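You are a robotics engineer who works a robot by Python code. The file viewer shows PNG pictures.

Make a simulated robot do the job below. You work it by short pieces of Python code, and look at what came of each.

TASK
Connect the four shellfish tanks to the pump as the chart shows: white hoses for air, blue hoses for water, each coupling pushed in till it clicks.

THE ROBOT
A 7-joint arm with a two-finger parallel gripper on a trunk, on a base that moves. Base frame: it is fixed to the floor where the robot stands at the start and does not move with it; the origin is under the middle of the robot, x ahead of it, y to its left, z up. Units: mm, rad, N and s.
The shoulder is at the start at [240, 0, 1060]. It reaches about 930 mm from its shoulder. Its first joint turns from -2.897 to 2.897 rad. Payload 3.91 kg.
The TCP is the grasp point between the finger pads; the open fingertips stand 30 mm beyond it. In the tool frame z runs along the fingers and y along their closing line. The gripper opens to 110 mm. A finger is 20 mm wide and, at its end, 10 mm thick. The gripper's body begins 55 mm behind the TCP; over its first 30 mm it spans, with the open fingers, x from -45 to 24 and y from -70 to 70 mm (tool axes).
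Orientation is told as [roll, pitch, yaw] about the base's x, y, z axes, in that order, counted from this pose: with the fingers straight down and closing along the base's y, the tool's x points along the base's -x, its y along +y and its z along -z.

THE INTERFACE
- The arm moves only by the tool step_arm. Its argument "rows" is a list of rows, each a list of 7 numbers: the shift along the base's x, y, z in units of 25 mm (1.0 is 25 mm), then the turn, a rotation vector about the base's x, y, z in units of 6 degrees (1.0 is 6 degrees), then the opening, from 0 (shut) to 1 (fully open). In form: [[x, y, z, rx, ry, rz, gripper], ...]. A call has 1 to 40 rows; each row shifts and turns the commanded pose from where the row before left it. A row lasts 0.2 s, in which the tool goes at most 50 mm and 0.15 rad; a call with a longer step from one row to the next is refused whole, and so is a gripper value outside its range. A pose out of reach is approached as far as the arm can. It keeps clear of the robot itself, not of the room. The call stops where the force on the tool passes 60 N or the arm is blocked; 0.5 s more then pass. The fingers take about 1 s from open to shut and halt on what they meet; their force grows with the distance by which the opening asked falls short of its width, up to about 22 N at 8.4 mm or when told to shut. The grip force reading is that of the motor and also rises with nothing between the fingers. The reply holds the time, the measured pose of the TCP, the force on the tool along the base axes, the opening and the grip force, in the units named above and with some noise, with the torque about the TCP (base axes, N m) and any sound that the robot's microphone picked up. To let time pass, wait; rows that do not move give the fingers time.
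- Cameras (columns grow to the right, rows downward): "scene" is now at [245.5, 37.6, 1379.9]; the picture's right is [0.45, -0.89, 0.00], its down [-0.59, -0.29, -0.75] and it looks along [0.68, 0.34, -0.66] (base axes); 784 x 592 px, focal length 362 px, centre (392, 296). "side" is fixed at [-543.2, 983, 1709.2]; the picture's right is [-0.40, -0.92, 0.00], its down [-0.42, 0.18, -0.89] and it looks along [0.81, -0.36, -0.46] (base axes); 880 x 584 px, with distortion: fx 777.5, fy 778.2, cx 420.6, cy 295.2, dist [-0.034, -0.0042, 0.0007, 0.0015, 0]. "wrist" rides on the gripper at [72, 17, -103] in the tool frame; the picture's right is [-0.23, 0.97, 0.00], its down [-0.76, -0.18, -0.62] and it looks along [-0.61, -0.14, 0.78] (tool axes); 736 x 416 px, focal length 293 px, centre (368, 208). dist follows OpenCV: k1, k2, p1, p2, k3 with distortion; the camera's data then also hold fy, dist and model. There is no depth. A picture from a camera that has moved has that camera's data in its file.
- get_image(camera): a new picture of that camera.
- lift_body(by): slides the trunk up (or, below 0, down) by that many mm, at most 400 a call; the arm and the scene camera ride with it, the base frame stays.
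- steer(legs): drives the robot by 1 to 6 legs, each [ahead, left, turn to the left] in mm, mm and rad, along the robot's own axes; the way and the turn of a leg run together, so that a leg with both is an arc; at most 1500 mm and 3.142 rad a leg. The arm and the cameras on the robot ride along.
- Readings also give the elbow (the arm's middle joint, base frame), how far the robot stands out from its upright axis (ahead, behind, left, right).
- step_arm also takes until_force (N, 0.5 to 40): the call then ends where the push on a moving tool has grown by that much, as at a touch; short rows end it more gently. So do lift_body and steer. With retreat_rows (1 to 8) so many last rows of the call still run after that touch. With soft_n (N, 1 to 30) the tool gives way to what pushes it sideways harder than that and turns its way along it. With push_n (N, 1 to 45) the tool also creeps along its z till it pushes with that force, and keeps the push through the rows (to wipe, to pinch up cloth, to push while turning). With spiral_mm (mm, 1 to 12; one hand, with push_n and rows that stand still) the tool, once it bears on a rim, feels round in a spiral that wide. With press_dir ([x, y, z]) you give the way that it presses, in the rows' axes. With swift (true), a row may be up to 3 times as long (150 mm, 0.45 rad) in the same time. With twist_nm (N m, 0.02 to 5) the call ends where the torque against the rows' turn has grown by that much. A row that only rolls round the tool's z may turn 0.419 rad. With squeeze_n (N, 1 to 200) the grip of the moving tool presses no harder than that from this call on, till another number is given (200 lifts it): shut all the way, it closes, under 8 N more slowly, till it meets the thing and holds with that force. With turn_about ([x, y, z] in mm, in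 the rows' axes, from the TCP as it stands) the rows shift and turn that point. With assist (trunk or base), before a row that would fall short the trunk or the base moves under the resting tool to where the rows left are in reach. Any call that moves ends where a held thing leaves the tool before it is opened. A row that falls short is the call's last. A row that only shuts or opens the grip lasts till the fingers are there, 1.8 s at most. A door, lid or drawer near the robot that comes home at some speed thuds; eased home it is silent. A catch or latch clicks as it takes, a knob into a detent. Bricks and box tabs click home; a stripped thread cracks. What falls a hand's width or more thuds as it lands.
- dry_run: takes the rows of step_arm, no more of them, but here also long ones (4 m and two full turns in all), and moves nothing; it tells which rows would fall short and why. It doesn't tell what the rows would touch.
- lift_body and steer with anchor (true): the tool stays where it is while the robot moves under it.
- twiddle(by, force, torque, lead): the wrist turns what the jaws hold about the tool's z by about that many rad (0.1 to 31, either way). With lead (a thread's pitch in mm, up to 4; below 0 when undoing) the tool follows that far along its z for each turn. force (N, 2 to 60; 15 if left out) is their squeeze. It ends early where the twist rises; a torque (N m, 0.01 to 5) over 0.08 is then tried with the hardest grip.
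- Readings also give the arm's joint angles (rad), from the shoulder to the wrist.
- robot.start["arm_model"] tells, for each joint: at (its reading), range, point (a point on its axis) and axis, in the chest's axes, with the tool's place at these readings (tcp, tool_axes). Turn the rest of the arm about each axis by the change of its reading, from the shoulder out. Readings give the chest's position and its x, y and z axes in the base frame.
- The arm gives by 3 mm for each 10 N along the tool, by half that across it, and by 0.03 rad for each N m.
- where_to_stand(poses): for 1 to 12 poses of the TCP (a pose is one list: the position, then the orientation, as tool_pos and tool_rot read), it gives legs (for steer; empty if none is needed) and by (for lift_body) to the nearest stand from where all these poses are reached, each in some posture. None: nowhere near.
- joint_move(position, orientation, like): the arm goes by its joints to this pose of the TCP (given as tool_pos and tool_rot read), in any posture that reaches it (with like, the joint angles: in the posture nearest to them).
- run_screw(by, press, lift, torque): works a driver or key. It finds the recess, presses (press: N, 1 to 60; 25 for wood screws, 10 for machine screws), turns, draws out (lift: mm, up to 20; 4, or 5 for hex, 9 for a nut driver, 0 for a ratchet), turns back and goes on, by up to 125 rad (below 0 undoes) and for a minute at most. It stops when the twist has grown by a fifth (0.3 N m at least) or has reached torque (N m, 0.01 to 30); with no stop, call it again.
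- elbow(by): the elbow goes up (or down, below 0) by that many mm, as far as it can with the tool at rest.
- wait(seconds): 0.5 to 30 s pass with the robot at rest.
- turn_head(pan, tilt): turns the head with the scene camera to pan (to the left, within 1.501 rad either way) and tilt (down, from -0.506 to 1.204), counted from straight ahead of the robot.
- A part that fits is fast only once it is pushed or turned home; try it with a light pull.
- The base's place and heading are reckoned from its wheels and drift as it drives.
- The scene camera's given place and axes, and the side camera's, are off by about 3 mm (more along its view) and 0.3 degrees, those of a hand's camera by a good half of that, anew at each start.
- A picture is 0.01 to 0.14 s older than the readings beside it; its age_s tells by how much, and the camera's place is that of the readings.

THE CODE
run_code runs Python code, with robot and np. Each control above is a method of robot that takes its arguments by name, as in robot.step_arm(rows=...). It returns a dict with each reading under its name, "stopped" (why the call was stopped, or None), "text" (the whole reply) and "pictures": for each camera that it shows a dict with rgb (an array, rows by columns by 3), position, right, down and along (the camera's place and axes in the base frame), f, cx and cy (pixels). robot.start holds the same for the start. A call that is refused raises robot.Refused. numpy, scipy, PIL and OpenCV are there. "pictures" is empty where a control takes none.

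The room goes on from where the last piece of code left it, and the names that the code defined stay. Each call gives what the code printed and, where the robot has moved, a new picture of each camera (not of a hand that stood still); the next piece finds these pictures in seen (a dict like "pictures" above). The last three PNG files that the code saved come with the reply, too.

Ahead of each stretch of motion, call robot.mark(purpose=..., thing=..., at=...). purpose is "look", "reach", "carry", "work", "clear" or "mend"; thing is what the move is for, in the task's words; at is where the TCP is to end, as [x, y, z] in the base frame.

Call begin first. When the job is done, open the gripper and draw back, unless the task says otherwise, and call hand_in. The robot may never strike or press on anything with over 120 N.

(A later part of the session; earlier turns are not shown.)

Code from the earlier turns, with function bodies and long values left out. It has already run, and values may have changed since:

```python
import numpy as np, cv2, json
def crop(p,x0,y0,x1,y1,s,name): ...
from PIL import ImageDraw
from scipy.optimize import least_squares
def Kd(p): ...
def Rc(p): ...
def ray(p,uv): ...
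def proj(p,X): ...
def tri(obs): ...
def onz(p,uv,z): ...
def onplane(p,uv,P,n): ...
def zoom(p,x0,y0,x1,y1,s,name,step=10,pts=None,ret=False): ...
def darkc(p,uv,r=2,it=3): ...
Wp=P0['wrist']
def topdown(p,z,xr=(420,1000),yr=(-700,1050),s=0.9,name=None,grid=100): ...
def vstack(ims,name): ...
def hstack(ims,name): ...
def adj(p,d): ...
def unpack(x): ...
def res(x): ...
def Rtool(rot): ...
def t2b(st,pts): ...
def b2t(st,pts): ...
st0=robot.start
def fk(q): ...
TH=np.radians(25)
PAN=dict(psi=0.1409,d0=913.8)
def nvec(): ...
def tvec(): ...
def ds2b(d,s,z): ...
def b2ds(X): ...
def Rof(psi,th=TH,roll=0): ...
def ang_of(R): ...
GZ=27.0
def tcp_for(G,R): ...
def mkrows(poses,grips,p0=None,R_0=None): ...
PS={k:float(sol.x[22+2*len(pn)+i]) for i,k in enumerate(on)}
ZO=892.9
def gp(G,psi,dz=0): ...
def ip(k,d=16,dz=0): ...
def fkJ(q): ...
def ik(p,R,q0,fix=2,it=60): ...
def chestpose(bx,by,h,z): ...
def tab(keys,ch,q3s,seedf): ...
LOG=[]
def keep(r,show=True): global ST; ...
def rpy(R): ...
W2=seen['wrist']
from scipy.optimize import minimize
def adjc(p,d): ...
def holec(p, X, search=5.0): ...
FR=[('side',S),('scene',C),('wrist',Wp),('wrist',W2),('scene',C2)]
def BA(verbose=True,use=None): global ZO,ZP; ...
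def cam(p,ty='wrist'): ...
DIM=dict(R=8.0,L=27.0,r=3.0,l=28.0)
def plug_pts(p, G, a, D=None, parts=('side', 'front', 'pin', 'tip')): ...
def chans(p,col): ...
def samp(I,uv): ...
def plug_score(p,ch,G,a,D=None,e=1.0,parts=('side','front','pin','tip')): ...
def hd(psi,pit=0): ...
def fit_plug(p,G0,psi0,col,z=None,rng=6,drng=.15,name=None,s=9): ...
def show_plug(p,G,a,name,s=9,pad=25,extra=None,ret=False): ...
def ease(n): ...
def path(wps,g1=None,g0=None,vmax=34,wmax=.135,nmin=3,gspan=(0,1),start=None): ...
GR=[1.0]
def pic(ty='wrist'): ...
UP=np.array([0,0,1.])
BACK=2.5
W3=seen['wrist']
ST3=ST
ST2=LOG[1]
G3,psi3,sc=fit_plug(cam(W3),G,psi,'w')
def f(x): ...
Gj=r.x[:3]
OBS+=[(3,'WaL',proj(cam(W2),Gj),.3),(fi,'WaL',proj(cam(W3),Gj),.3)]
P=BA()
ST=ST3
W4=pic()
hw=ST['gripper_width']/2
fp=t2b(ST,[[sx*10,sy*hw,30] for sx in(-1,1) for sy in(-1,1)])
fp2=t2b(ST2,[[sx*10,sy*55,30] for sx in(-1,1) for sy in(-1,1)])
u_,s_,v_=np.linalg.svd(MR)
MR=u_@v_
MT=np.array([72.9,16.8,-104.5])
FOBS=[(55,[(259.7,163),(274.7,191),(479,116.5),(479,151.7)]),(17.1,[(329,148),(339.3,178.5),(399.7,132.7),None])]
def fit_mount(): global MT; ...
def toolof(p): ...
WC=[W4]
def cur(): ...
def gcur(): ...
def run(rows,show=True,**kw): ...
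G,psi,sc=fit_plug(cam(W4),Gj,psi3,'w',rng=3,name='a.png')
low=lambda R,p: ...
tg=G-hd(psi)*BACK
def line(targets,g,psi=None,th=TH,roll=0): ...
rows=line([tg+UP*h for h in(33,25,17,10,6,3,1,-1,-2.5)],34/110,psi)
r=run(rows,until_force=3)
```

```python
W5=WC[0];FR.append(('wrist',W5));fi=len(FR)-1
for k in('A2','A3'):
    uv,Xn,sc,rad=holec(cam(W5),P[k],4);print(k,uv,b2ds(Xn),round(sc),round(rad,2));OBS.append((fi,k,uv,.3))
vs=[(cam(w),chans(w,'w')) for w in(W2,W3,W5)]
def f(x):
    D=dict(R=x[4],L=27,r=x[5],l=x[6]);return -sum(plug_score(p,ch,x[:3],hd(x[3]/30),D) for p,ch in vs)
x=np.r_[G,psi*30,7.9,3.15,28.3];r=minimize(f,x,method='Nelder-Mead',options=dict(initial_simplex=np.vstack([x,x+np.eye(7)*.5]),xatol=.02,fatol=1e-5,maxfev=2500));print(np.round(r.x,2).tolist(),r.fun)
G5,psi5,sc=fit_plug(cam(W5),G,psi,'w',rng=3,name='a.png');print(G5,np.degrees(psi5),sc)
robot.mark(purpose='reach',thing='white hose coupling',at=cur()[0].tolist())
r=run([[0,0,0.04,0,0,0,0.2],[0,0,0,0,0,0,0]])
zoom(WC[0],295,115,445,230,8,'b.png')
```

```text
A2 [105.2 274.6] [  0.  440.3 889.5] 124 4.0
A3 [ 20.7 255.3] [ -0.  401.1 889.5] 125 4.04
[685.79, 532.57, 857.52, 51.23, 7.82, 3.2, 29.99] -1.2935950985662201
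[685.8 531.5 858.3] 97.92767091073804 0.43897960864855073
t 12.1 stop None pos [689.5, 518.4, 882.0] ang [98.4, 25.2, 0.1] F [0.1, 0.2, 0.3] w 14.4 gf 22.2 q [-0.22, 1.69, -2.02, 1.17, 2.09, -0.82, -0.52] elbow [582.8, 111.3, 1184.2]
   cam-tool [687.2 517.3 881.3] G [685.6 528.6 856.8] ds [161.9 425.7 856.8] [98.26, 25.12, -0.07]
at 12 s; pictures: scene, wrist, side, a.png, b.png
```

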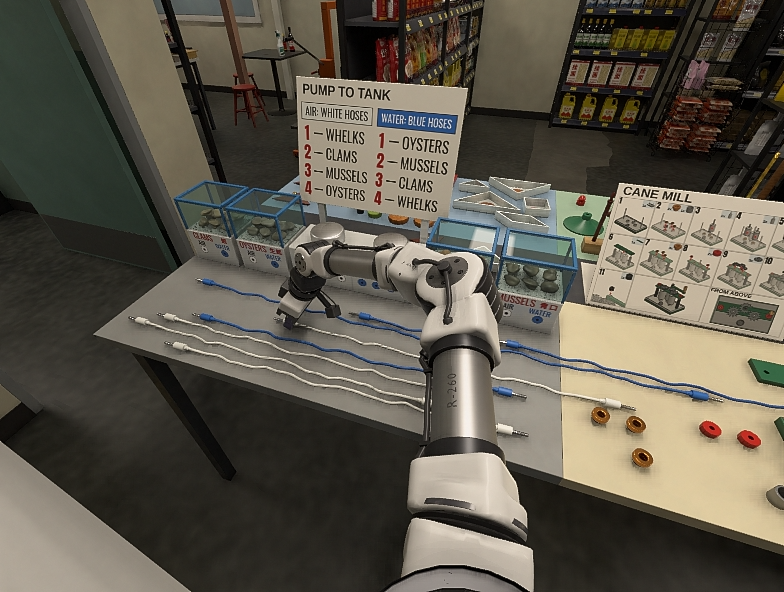

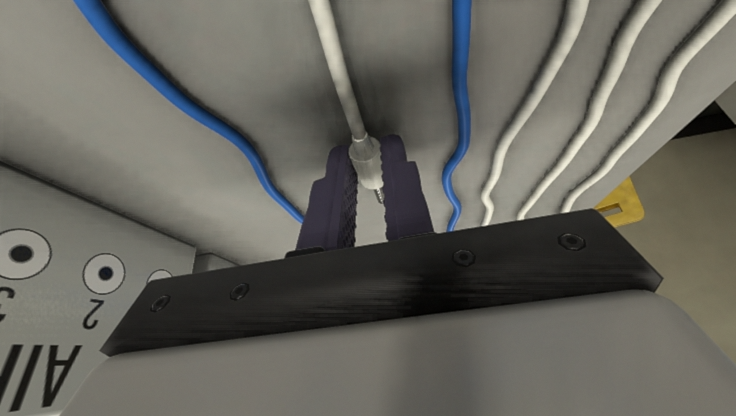

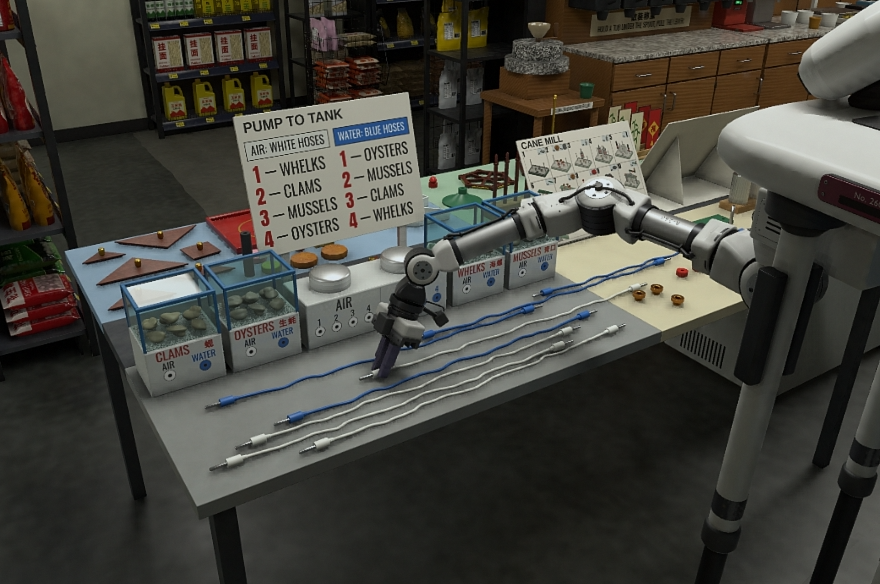

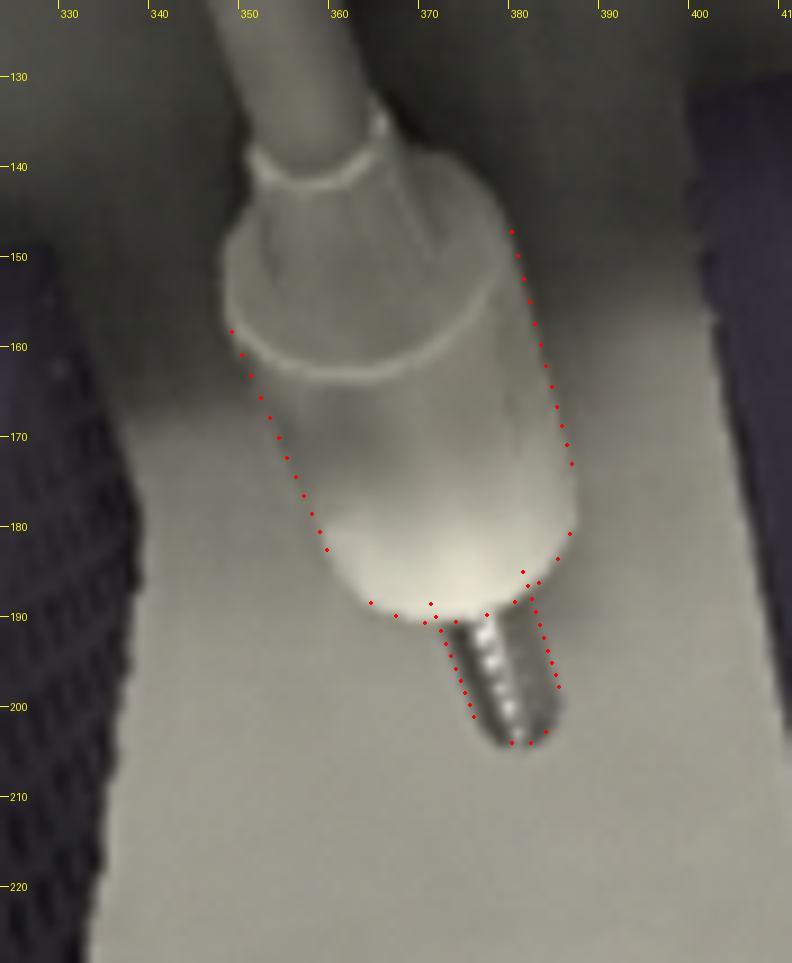

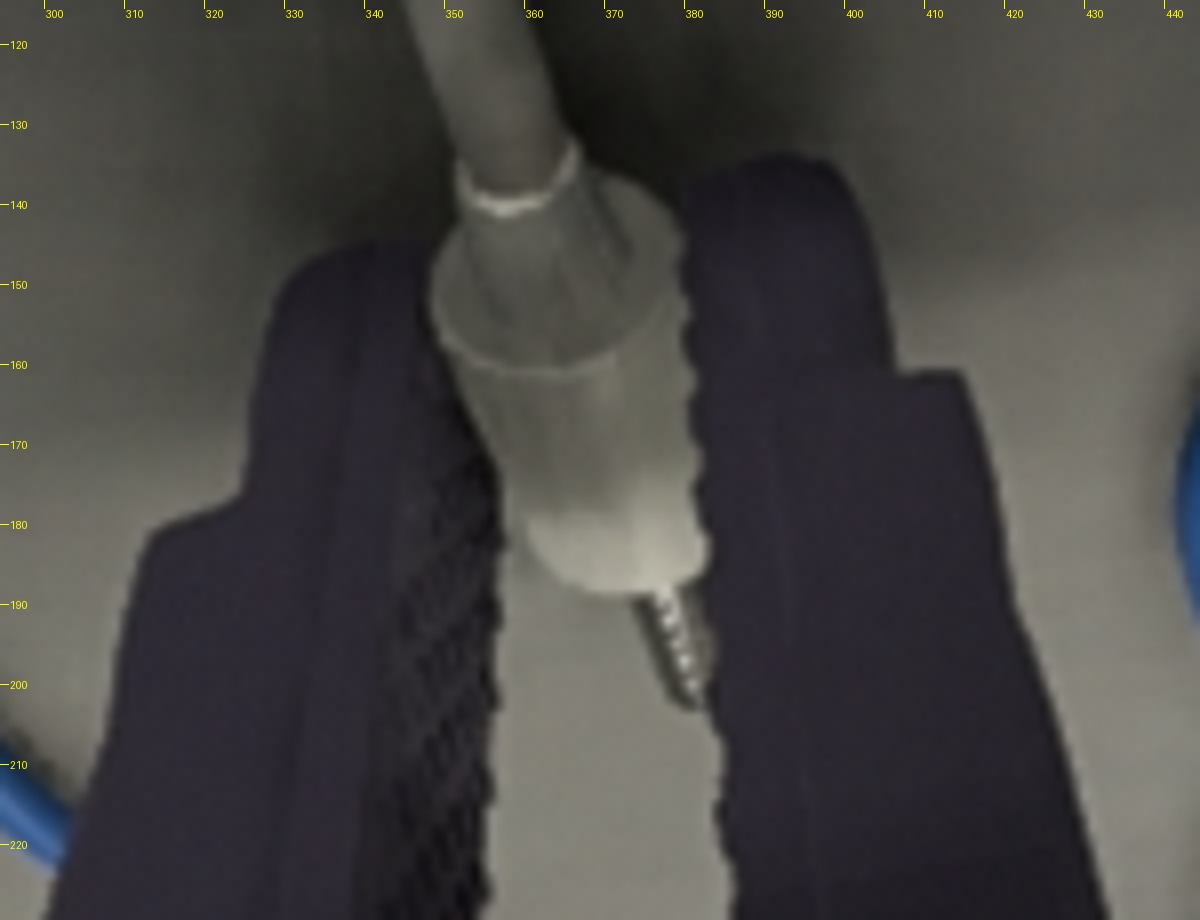

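```python
DIM.update(R=7.85,r=3.2,l=29.5);ZP=857.8;ZT=850.
W6=WC[0]
def toolcam():
    return cam(dict(position=MT,right=MR[0],down=MR[1],along=MR[2],f=293.3,cx=368.,cy=208.))
AT=np.array([-np.cos(TH),0,np.sin(TH)]);UT=np.array([-np.sin(TH),0,-np.cos(TH)]);G0T=np.array([0,0,GZ])
def inhand(p,col,up,pit=0.,yaw=0.,y=0.):
    # along-axis seat of the coupling, from its front rim
    tc=toolcam();tc['rgb']=p['rgb'];ch=chans(p,col);best=None
    a=AT*np.cos(pit)+UT*np.sin(pit)
    for al in np.arange(-4,9,.1):
        Gt=G0T+AT*al+UT*up+np.array([0,y,0]);uv,nn,tag=plug_pts(tc,Gt,a,parts=('front',));m=uv[:,0]<380
        sc=np.abs(samp(ch[0],uv[m]-nn[m])-samp(ch[0],uv[m]+nn[m])).mean()
        if best is None or sc>best[0]:best=(sc,al,Gt)
    return best[1],best[2],a
def show_hand(p,Gt,a,name,extra=None,box=(325,120,425,235),s=9):
    tc=toolcam();uv,nn,tag=plug_pts(tc,Gt,a);w=np.array([0,1.,0]);u=np.cross(w,a)
    rim=proj(tc,[Gt-a*13.5+7.6*(np.cos(t)*w+np.sin(t)*u) for t in np.linspace(0,6.28,20)])
    im=zoom(p,*box,s,None,ret=True,pts=extra);d=ImageDraw.Draw(im)
    for U,V in np.vstack([uv,rim]):
        X=(U-box[0]+.5)*s;Y=(V-box[1]+.5)*s;d.ellipse([X-1.2,Y-1.2,X+1.2,Y+1.2],fill=(255,0,0))
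    if name:im.save(name)
    return im
up=ZP-(856.7+.8)
al,Gt,at=inhand(W6,'w',up);print('seat',al,up)
show_hand(W6,Gt,at,'a.png')
F=PAN['psi'];L=F+np.pi/2;Rr=F-np.pi/2
pre=ds2b(al+13.5+29.5+18,PS['A3']+8,ZO+1)
robot.mark(purpose='carry',thing='white hose coupling to pump AIR 3',at=tcp_for(pre,Rof(F)).tolist())
rows=path([(ds2b(158,450,893),L),(ds2b(140,488,905),L-.45),(ds2b(100,450,903),F+.45),(pre,F)],vmax=24,wmax=.125)
print(len(rows));d=robot.dry_run(rows=rows);print(d['text'])
```

```text
seat 2.9000000000000057 0.2999999999999545
20
every row is in reach
at 12 s; pictures: scene, wrist, side, a.png
```

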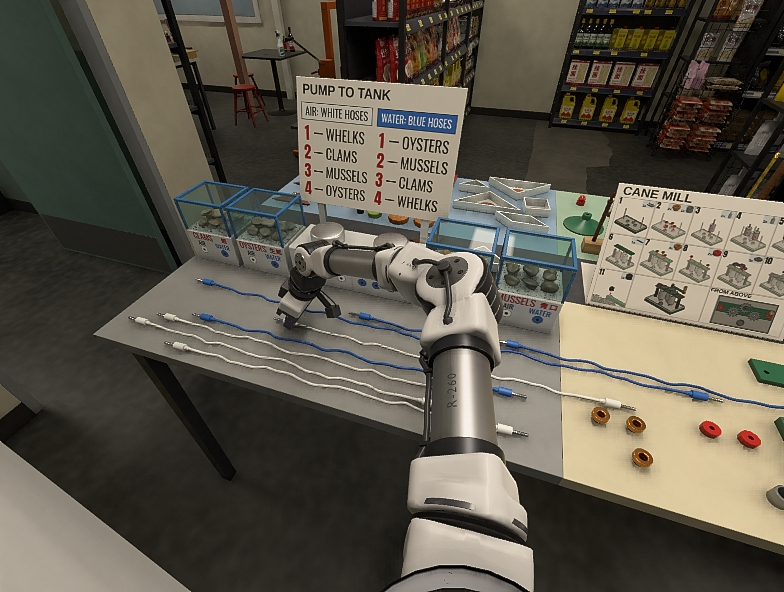

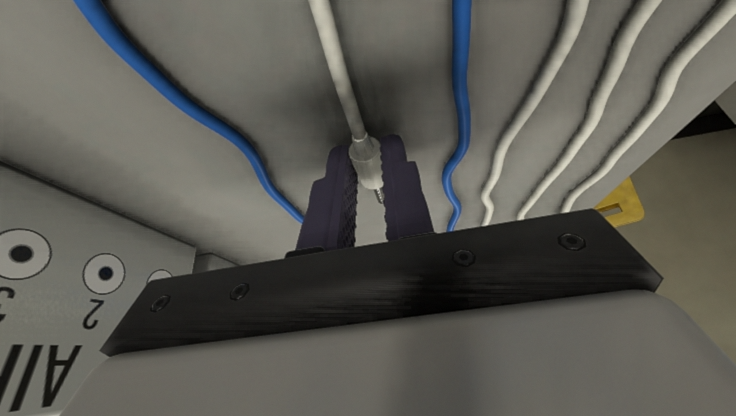

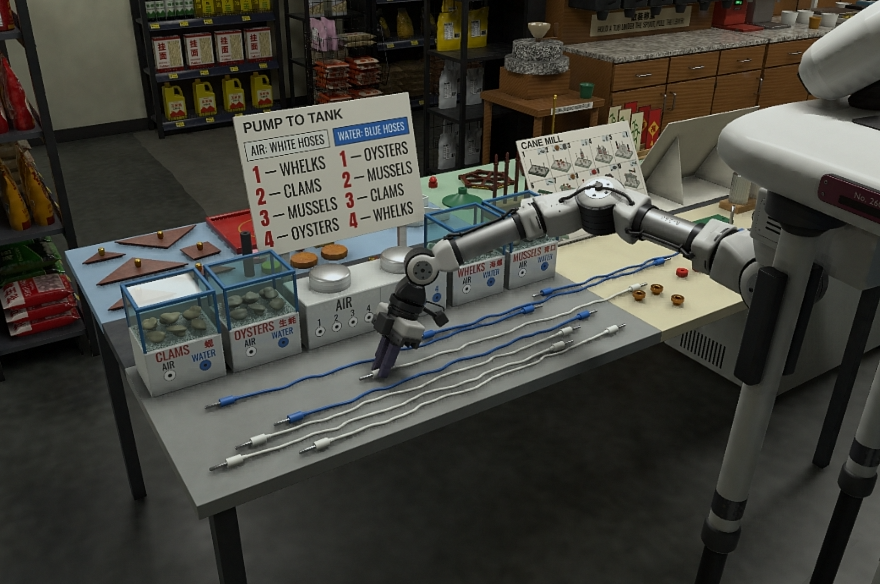

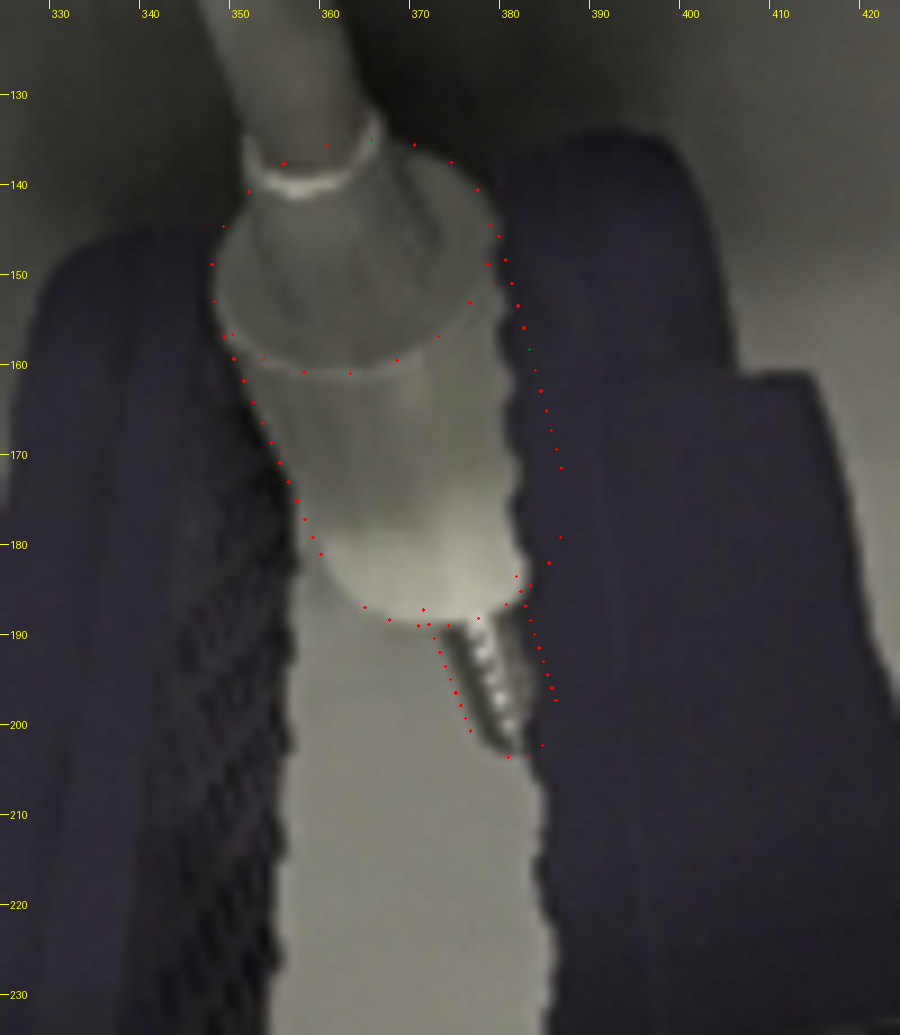

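```python
r=run(rows)
W7=WC[0];FR.append(('wrist',W7));fi=len(FR)-1
for k in('A1','A2','A3','A4','W1','W2','W3','OW'):
    X=ds2b(0,PS[k],ZO);uv=proj(cam(W7),X)
    if 15<uv[0]<720:
        uv,Xn,sc,rad=holec(cam(W7),X,3);print(k,uv,b2ds(Xn)-[0,PS[k],0],round(sc),round(rad,2))
show_hand(W7,Gt,at,'a.png',extra=proj(cam(W7),ds2b(0,PS['A3'],ZO)),s=7)
```

```text
t 16.4 stop None pos [775.0, 524.9, 914.1] ang [8.3, 25.2, -0.1] F [-0.2, 0.1, 0.2] w 14.4 gf 22.4 q [-0.5, 1.74, -2.18, 0.86, 1.68, -1.07, 1.25] elbow [538.2, 198.2, 1198.4]
   cam-tool [774.1 527.1 915.1] G [785.4 528.7 890.6] ds [ 63.1 411.6 890.6] [8.33, 25.01, -0.16]
A1 [486.2 192.8] [  0.    0.3 889.4] 108 3.88
A2 [425.7 203.6] [  0.   -1.  889.6] 91 3.71
A3 [372.3 212.6] [  0.    0.7 889.5] 107 3.88
A4 [314.4 225. ] [ -0.   -3.1 891.4] 0 4.68
W1 [244.6 234.9] [  0.    0.4 889.7] 65 3.5
W2 [198.1 242.9] [ -0.    0.4 889.7] 62 3.52
W3 [153.7 250.7] [  0.    0.9 889.9] 63 3.49
OW [622.6 168.9] [ -0.    0.3 889.1] 62 3.6
at 16 s; pictures: scene, wrist, side, a.png
```

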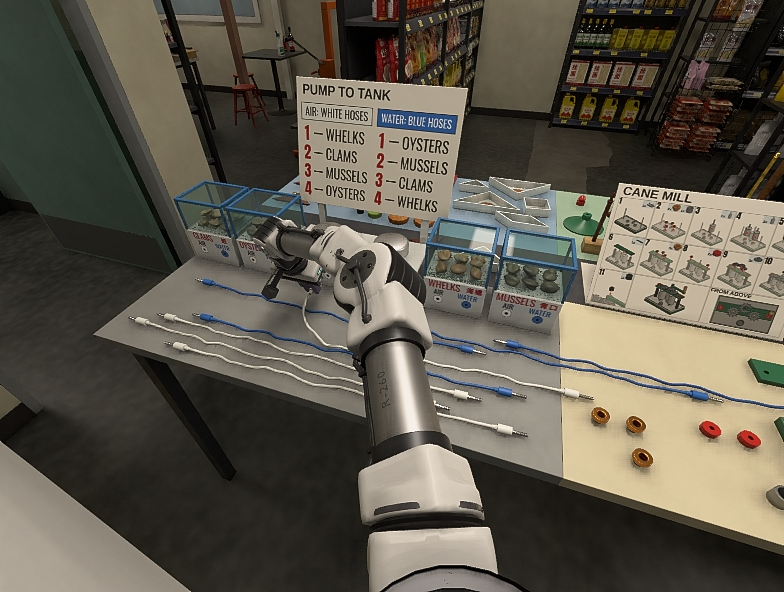

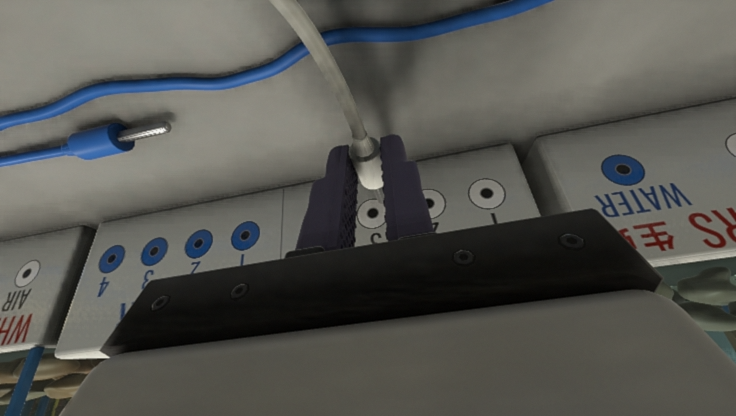

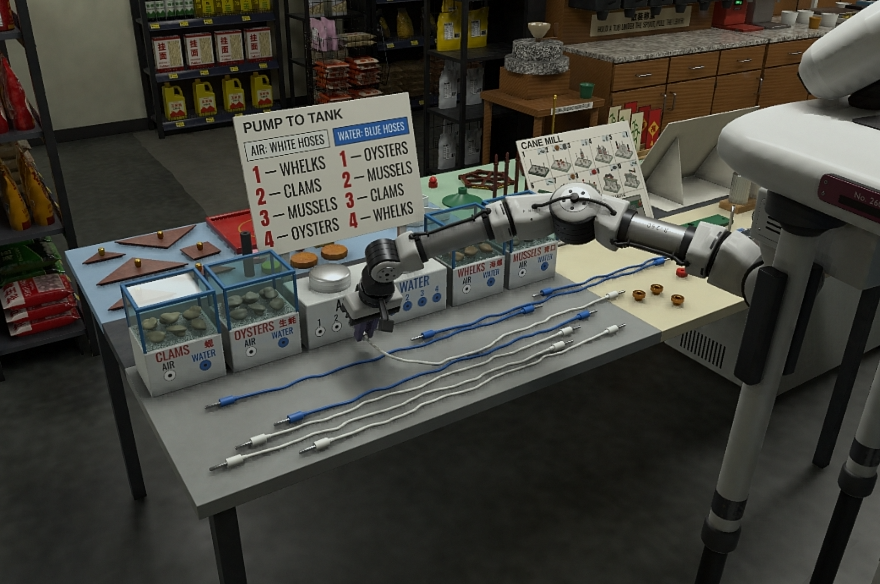

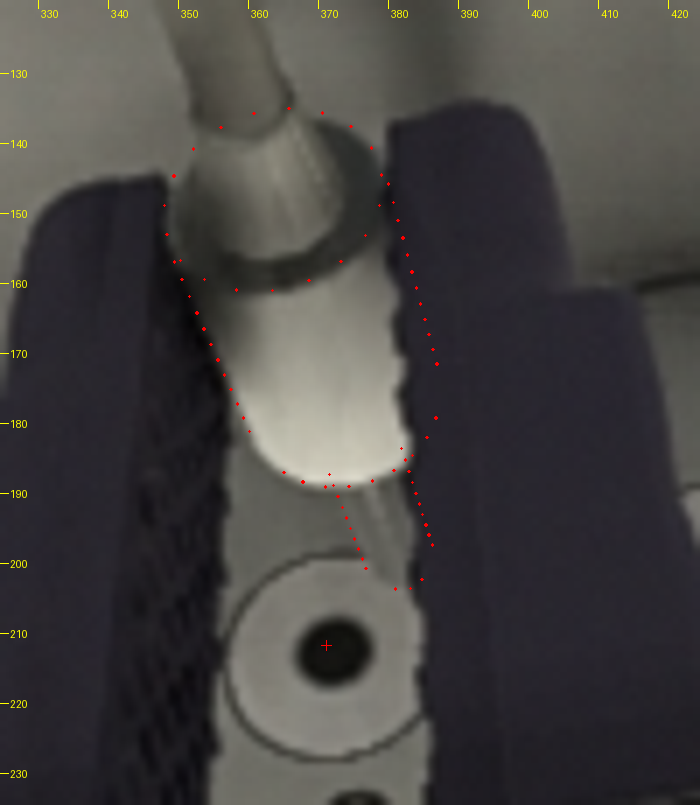

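```python
for k in('A1','A3','W1','W2','W3','OW'):
    uv,Xn,sc,rad=holec(cam(W7),ds2b(0,PS[k],ZO),3);OBS.append((fi,k,uv,.3))
import re
ZP_=ZP;P=BA();fit_mount();print('zp',ZP);ZP=ZP_
F=PAN['psi'];L=F+np.pi/2;Rr=F-np.pi/2
al,Gt,at=inhand(W7,'w',up);print(al)
def tip_world(Gt,at):
    p,R=cur();return p+R@(Gt+at*(13.5+DIM['l'])),R@at
uv,H,sc,rad=holec(cam(W7),ds2b(0,PS['A3'],ZO),3)
T,a=tip_world(Gt,at);print('hole',b2ds(H),'tip',b2ds(T),'axis',np.degrees(np.arctan2(a[1],a[0])-F),np.degrees(np.arcsin(a[2])))
def shift_rows(deltas,g=None):
    g=GR[0] if g is None else g
    D=np.diff(np.vstack([np.zeros(3),deltas]),axis=0)/25
    return [[float(d[0]),float(d[1]),float(d[2]),0.,0.,0.,float(g if np.isscalar(g) else g[i])] for i,d in enumerate(D)]
n=nvec();gap=(H-T)@n;lat=(H-T)-gap*n
dl=[lat*.4+n*(gap-7)*.3,lat*.85+n*(gap-7)*.65,lat+n*(gap-7),lat+n*(gap-4),lat+n*(gap-2),lat+n*gap,lat+n*(gap+2),lat+n*(gap+4),lat+n*(gap+7),lat+n*(gap+10)]
robot.mark(purpose='work',thing='white hose coupling into pump AIR 3',at=(cur()[0]+lat+n*(gap+29.5)).tolist())
r=run(shift_rows(dl),until_force=4)
T2,a=tip_world(Gt,at);print('tip',b2ds(T2),r['wrist_torque'])
show_hand(WC[0],Gt,at,'a.png',extra=proj(cam(WC[0]),H),s=6)
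```

```text
rms 0.44 zp,zo,psi,d0 [859.9578, 889.4628, 0.1423, 915.756] [1.612, 1.6265, 0.0021, 0.9352]
wrist cal [0.0779, 1.0626, 0.3435, 0.0015, 0.0025, -0.0022] [0.5826, 1.437, 0.7483, 0.0014, 0.0014, 0.0013]
{'CA': 797.9, 'CW': 727.8, 'OA': 633.0, 'OW': 563.0, 'A1': 479.6, 'A2': 440.6, 'A3': 401.5, 'A4': 362.5, 'W1': 303.5, 'W2': 264.5, 'W3': 225.4, 'W4': 186.3, 'KA': 103.1, 'KW': 32.9, 'MA': -62.0, 'MW': -132.2}
mount [73.05, 16.51, -104.66, 0.95, 9.4] [ 0.  -0.2 -0.   0.4  0.1 -0.4 -0.1 -0.5 -0.1  0.1  0.1  0.2 -0.2  0.4]
zp 859.9577577243675
2.9000000000000057
hole [  0.  401.6 889.7] tip [ 17.3 411.3 891.1] axis 0.17181142216476356 0.010486143903249479
t 18.8 stop None pos [803.2, 519.1, 914.5] ang [8.5, 25.2, -0.1] F [0.1, 0.0, -0.1] w 14.4 gf 22.2 q [-0.52, 1.69, -2.15, 0.72, 1.69, -1.08, 1.13] elbow [537.9, 204.2, 1182.7]
   cam-tool [803.1 519.8 914.3] G [814.4 521.4 889.8] ds [ 35.6 400.6 889.8] [8.49, 25.0, -0.15]
tip [-10.3 400.9 890.1] [-0.03, 0.0, 0.03]
at 19 s; pictures: scene, wrist, side, a.png
```

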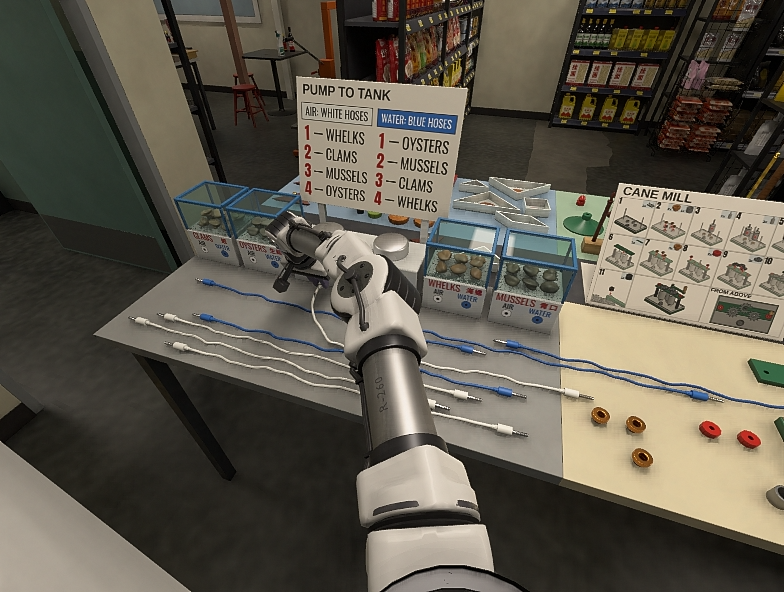

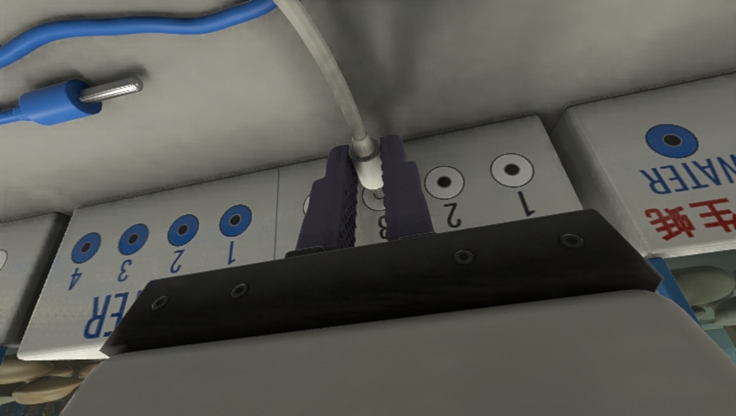

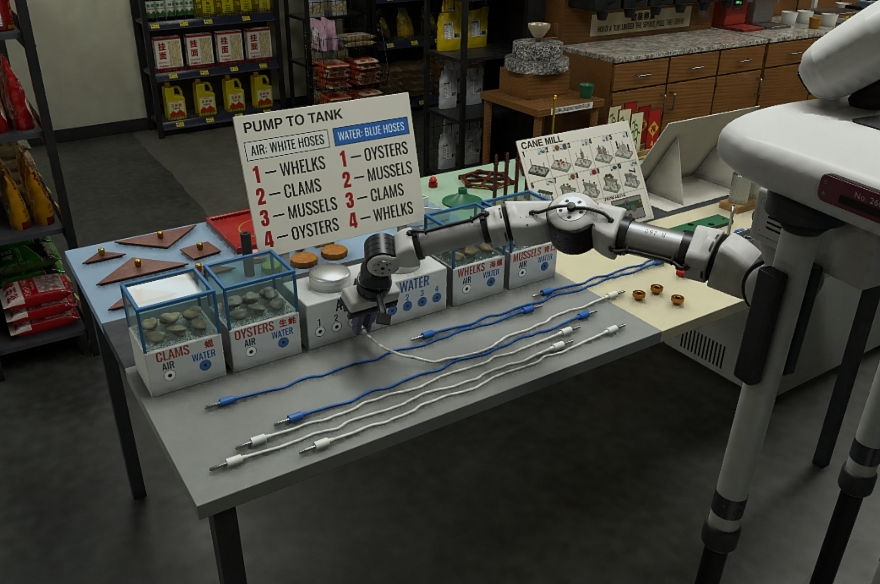

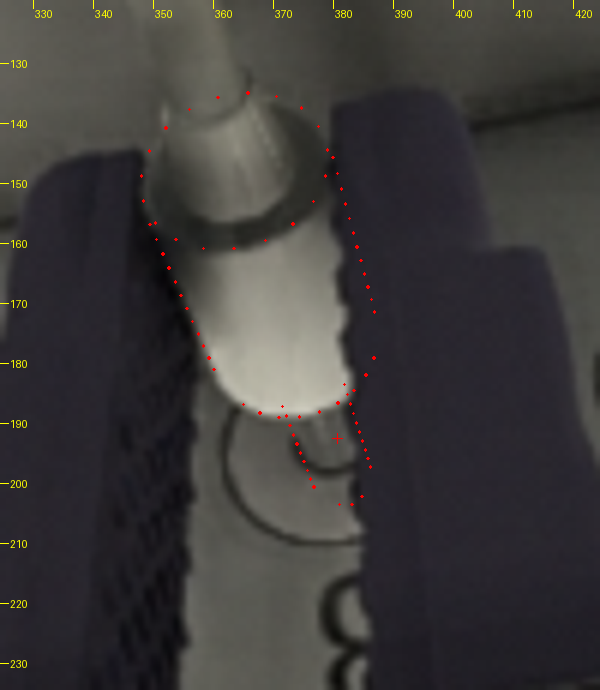

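```python
dl=[n*v for v in(4,8,11,13,14.5,16,17.5,19,20.5,22,23)]
r=run(shift_rows(dl),until_force=18);print(r['text']);print(r.keys())
T2,a=tip_world(Gt,at);print('tip',b2ds(T2))
show_hand(WC[0],Gt,at,'a.png',extra=proj(cam(WC[0]),H),s=6)
```

```text
t 21.3 stop None pos [822.5, 523.1, 915.5] ang [8.5, 24.5, -0.2] F [-8.8, -4.6, 0.4] w 14.4 gf 22.1 q [-0.6, 1.61, -2.1, 0.46, 1.72, -1.11, 0.97] elbow [520.1, 228.6, 1154.2]
   >> heard: snap
   cam-tool [823.3 522.4 914.1] G [834.4 524.  889.5] ds [ 15.5 400.3 889.5] [8.31, 24.49, -0.17]
t: 21.3
tool_pos: [822.5, 523.1, 915.5]
tool_rot: [-0.003, -0.428, 0.149]
ft_force: [-8.8, -4.6, 0.4]
wrist_torque: [-0.07, 0.21, -0.09]
gripper_width: 14.4
grasp_force: 22.1
joint angles: [-0.599, 1.607, -2.105, 0.459, 1.716, -1.114, 0.967]
elbow: [520.1, 228.6, 1154.2]
joints allow a turn about the tool's z of: [1.92, -3.84]
trunk travel left (down, up): [-675.0, 7.0]
robot x, y, heading: [-0.2, -5.8, -0.005]
stands out: [846.0, 340.0, 578.0, 340.0]
chest position: [138.2, 0.2, 1157.9]
chest axes: [[1.0, 0.0, 0.0006], [0.0, 1.0, 0.0003], [-0.0006, -0.0003, 1.0]]
head pan, tilt: [0.463, 0.716]
heard: snap
dict_keys(['stopped', 'text', 't', 'tool_pos', 'tool_rot', 'ft_force', 'wrist_torque', 'gripper_width', 'grasp_force', 'joint angles', 'elbow', "joints allow a turn about the tool's z of", 'trunk travel left (down, up)', 'robot x, y, heading', 'stands out', 'chest position', 'chest axes', 'head pan, tilt', 'heard', 'pictures'])
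tip [-30.4 400.5 889.4]
at 21 s; pictures: scene, wrist, side, a.png
```

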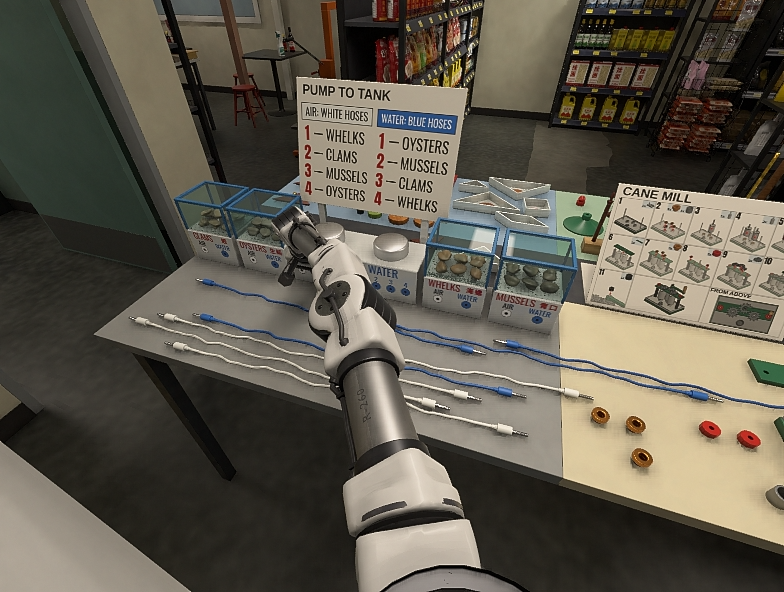

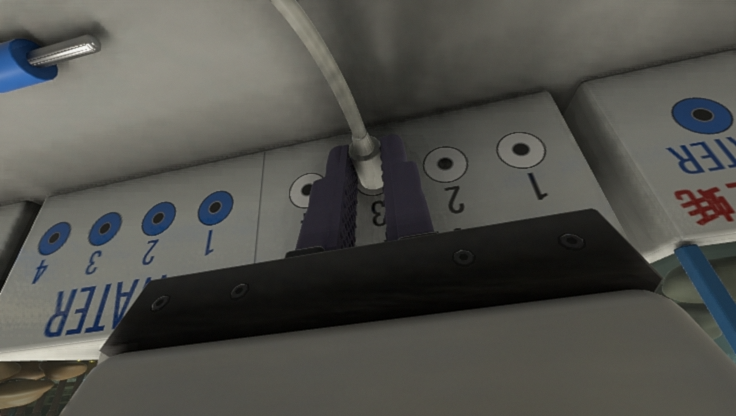

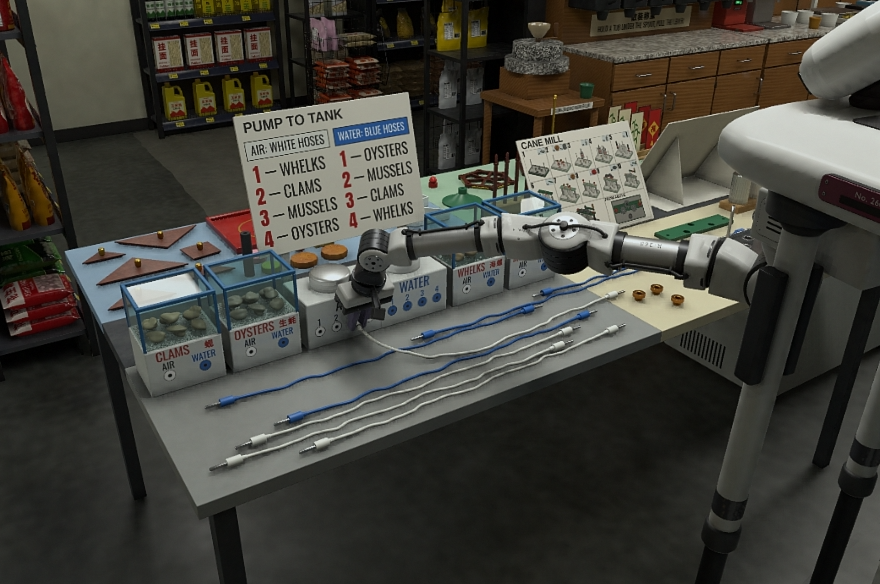

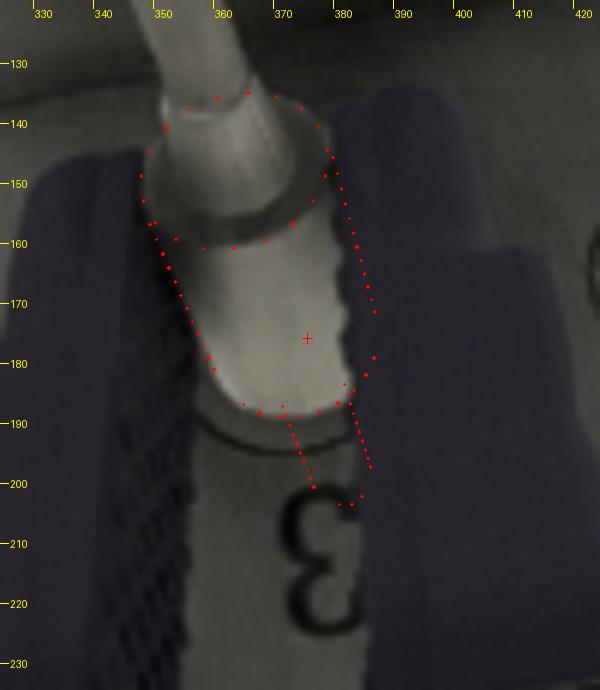

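```python
robot.mark(purpose='work',thing='light pull on the white coupling in pump AIR 3',at=(cur()[0]-n*1).tolist())
r=run(shift_rows([-n*2,-n*3.8,-n*3.8,-n*3.8]));print(np.array(r['ft_force'])@n)
```

```text
t 22.1 stop None pos [822.3, 523.0, 915.3] ang [8.4, 25.0, -0.2] F [0.0, 0.6, -0.2] w 14.4 gf 21.8 q [-0.58, 1.62, -2.11, 0.51, 1.7, -1.1, 1.0] elbow [527.2, 224.3, 1160.7]
   cam-tool [823.  522.5 914.1] G [834.3 524.1 889.6] ds [ 15.6 400.5 889.6] [8.43, 25.07, -0.09]
0.0851084590920414
at 22 s; pictures: scene, wrist, side
```

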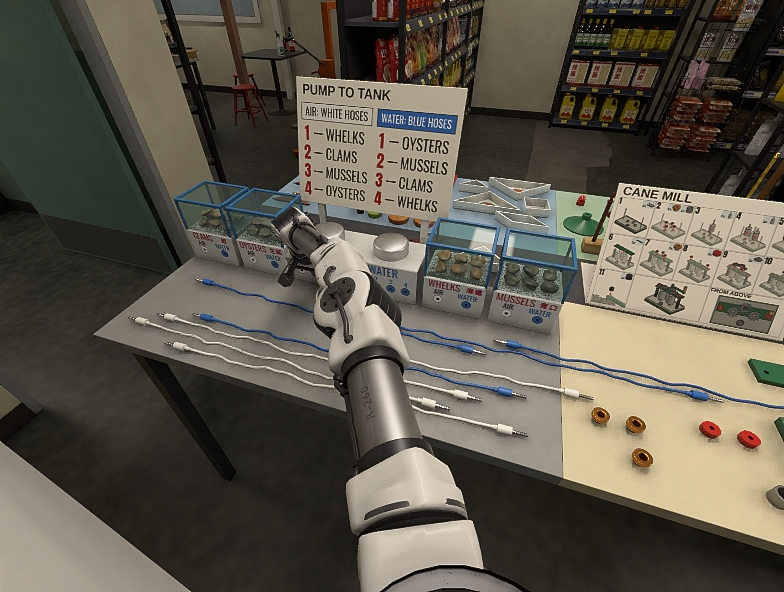

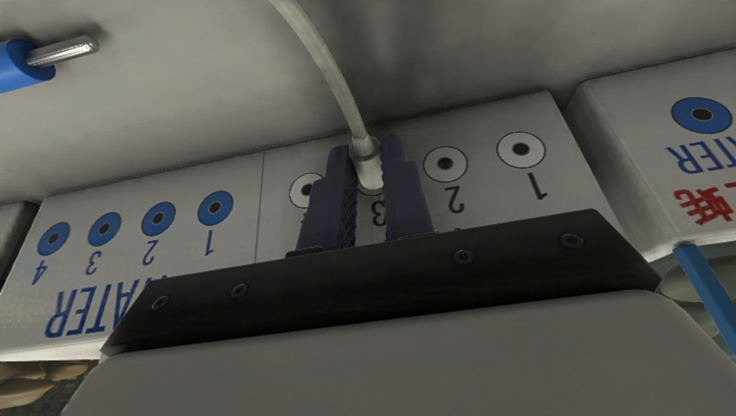

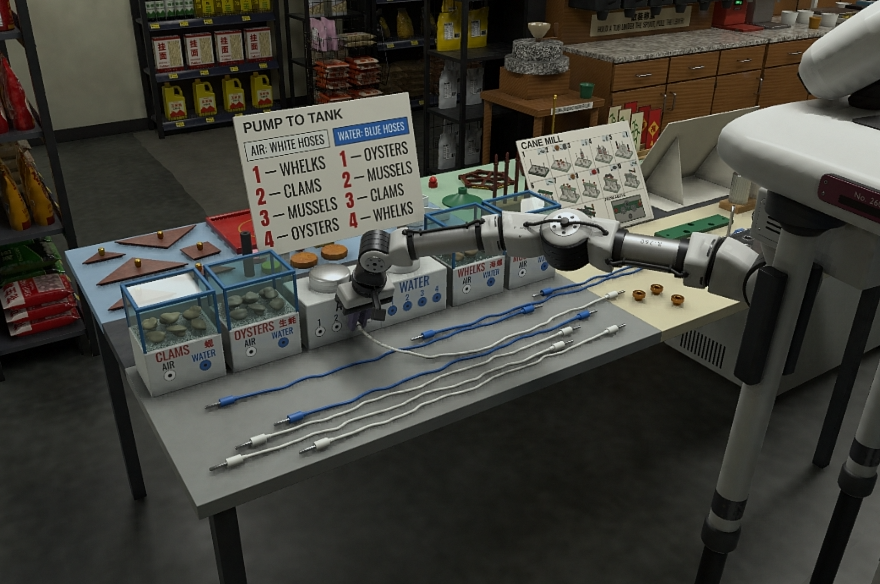

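```python
r=run(shift_rows([-n*1.3,-n*1.3,-n*1.3]));print(np.array(r['ft_force'])@n)
Sx=cam(pic('side'),'side');Cx=cam(pic('scene'),'scene')
vstack([topdown(Sx,855,xr=(520,960),yr=(-560,640),s=1.1),topdown(Cx,855,xr=(520,960),yr=(-560,640),s=1.1)],'a.png')
```

```text
t 22.8 stop None pos [822.2, 523.0, 915.2] ang [8.5, 25.3, -0.1] F [2.7, 0.5, 0.4] w 14.4 gf 21.7 q [-0.58, 1.62, -2.11, 0.52, 1.7, -1.1, 1.01] elbow [526.9, 220.4, 1155.2]
   cam-tool [821.8 523.6 914.5] G [833.2 525.3 890.1] ds [ 16.5 401.8 890.1] [8.42, 25.23, -0.06]
2.743622752720448
at 23 s; pictures: scene, wrist, side, a.png
```

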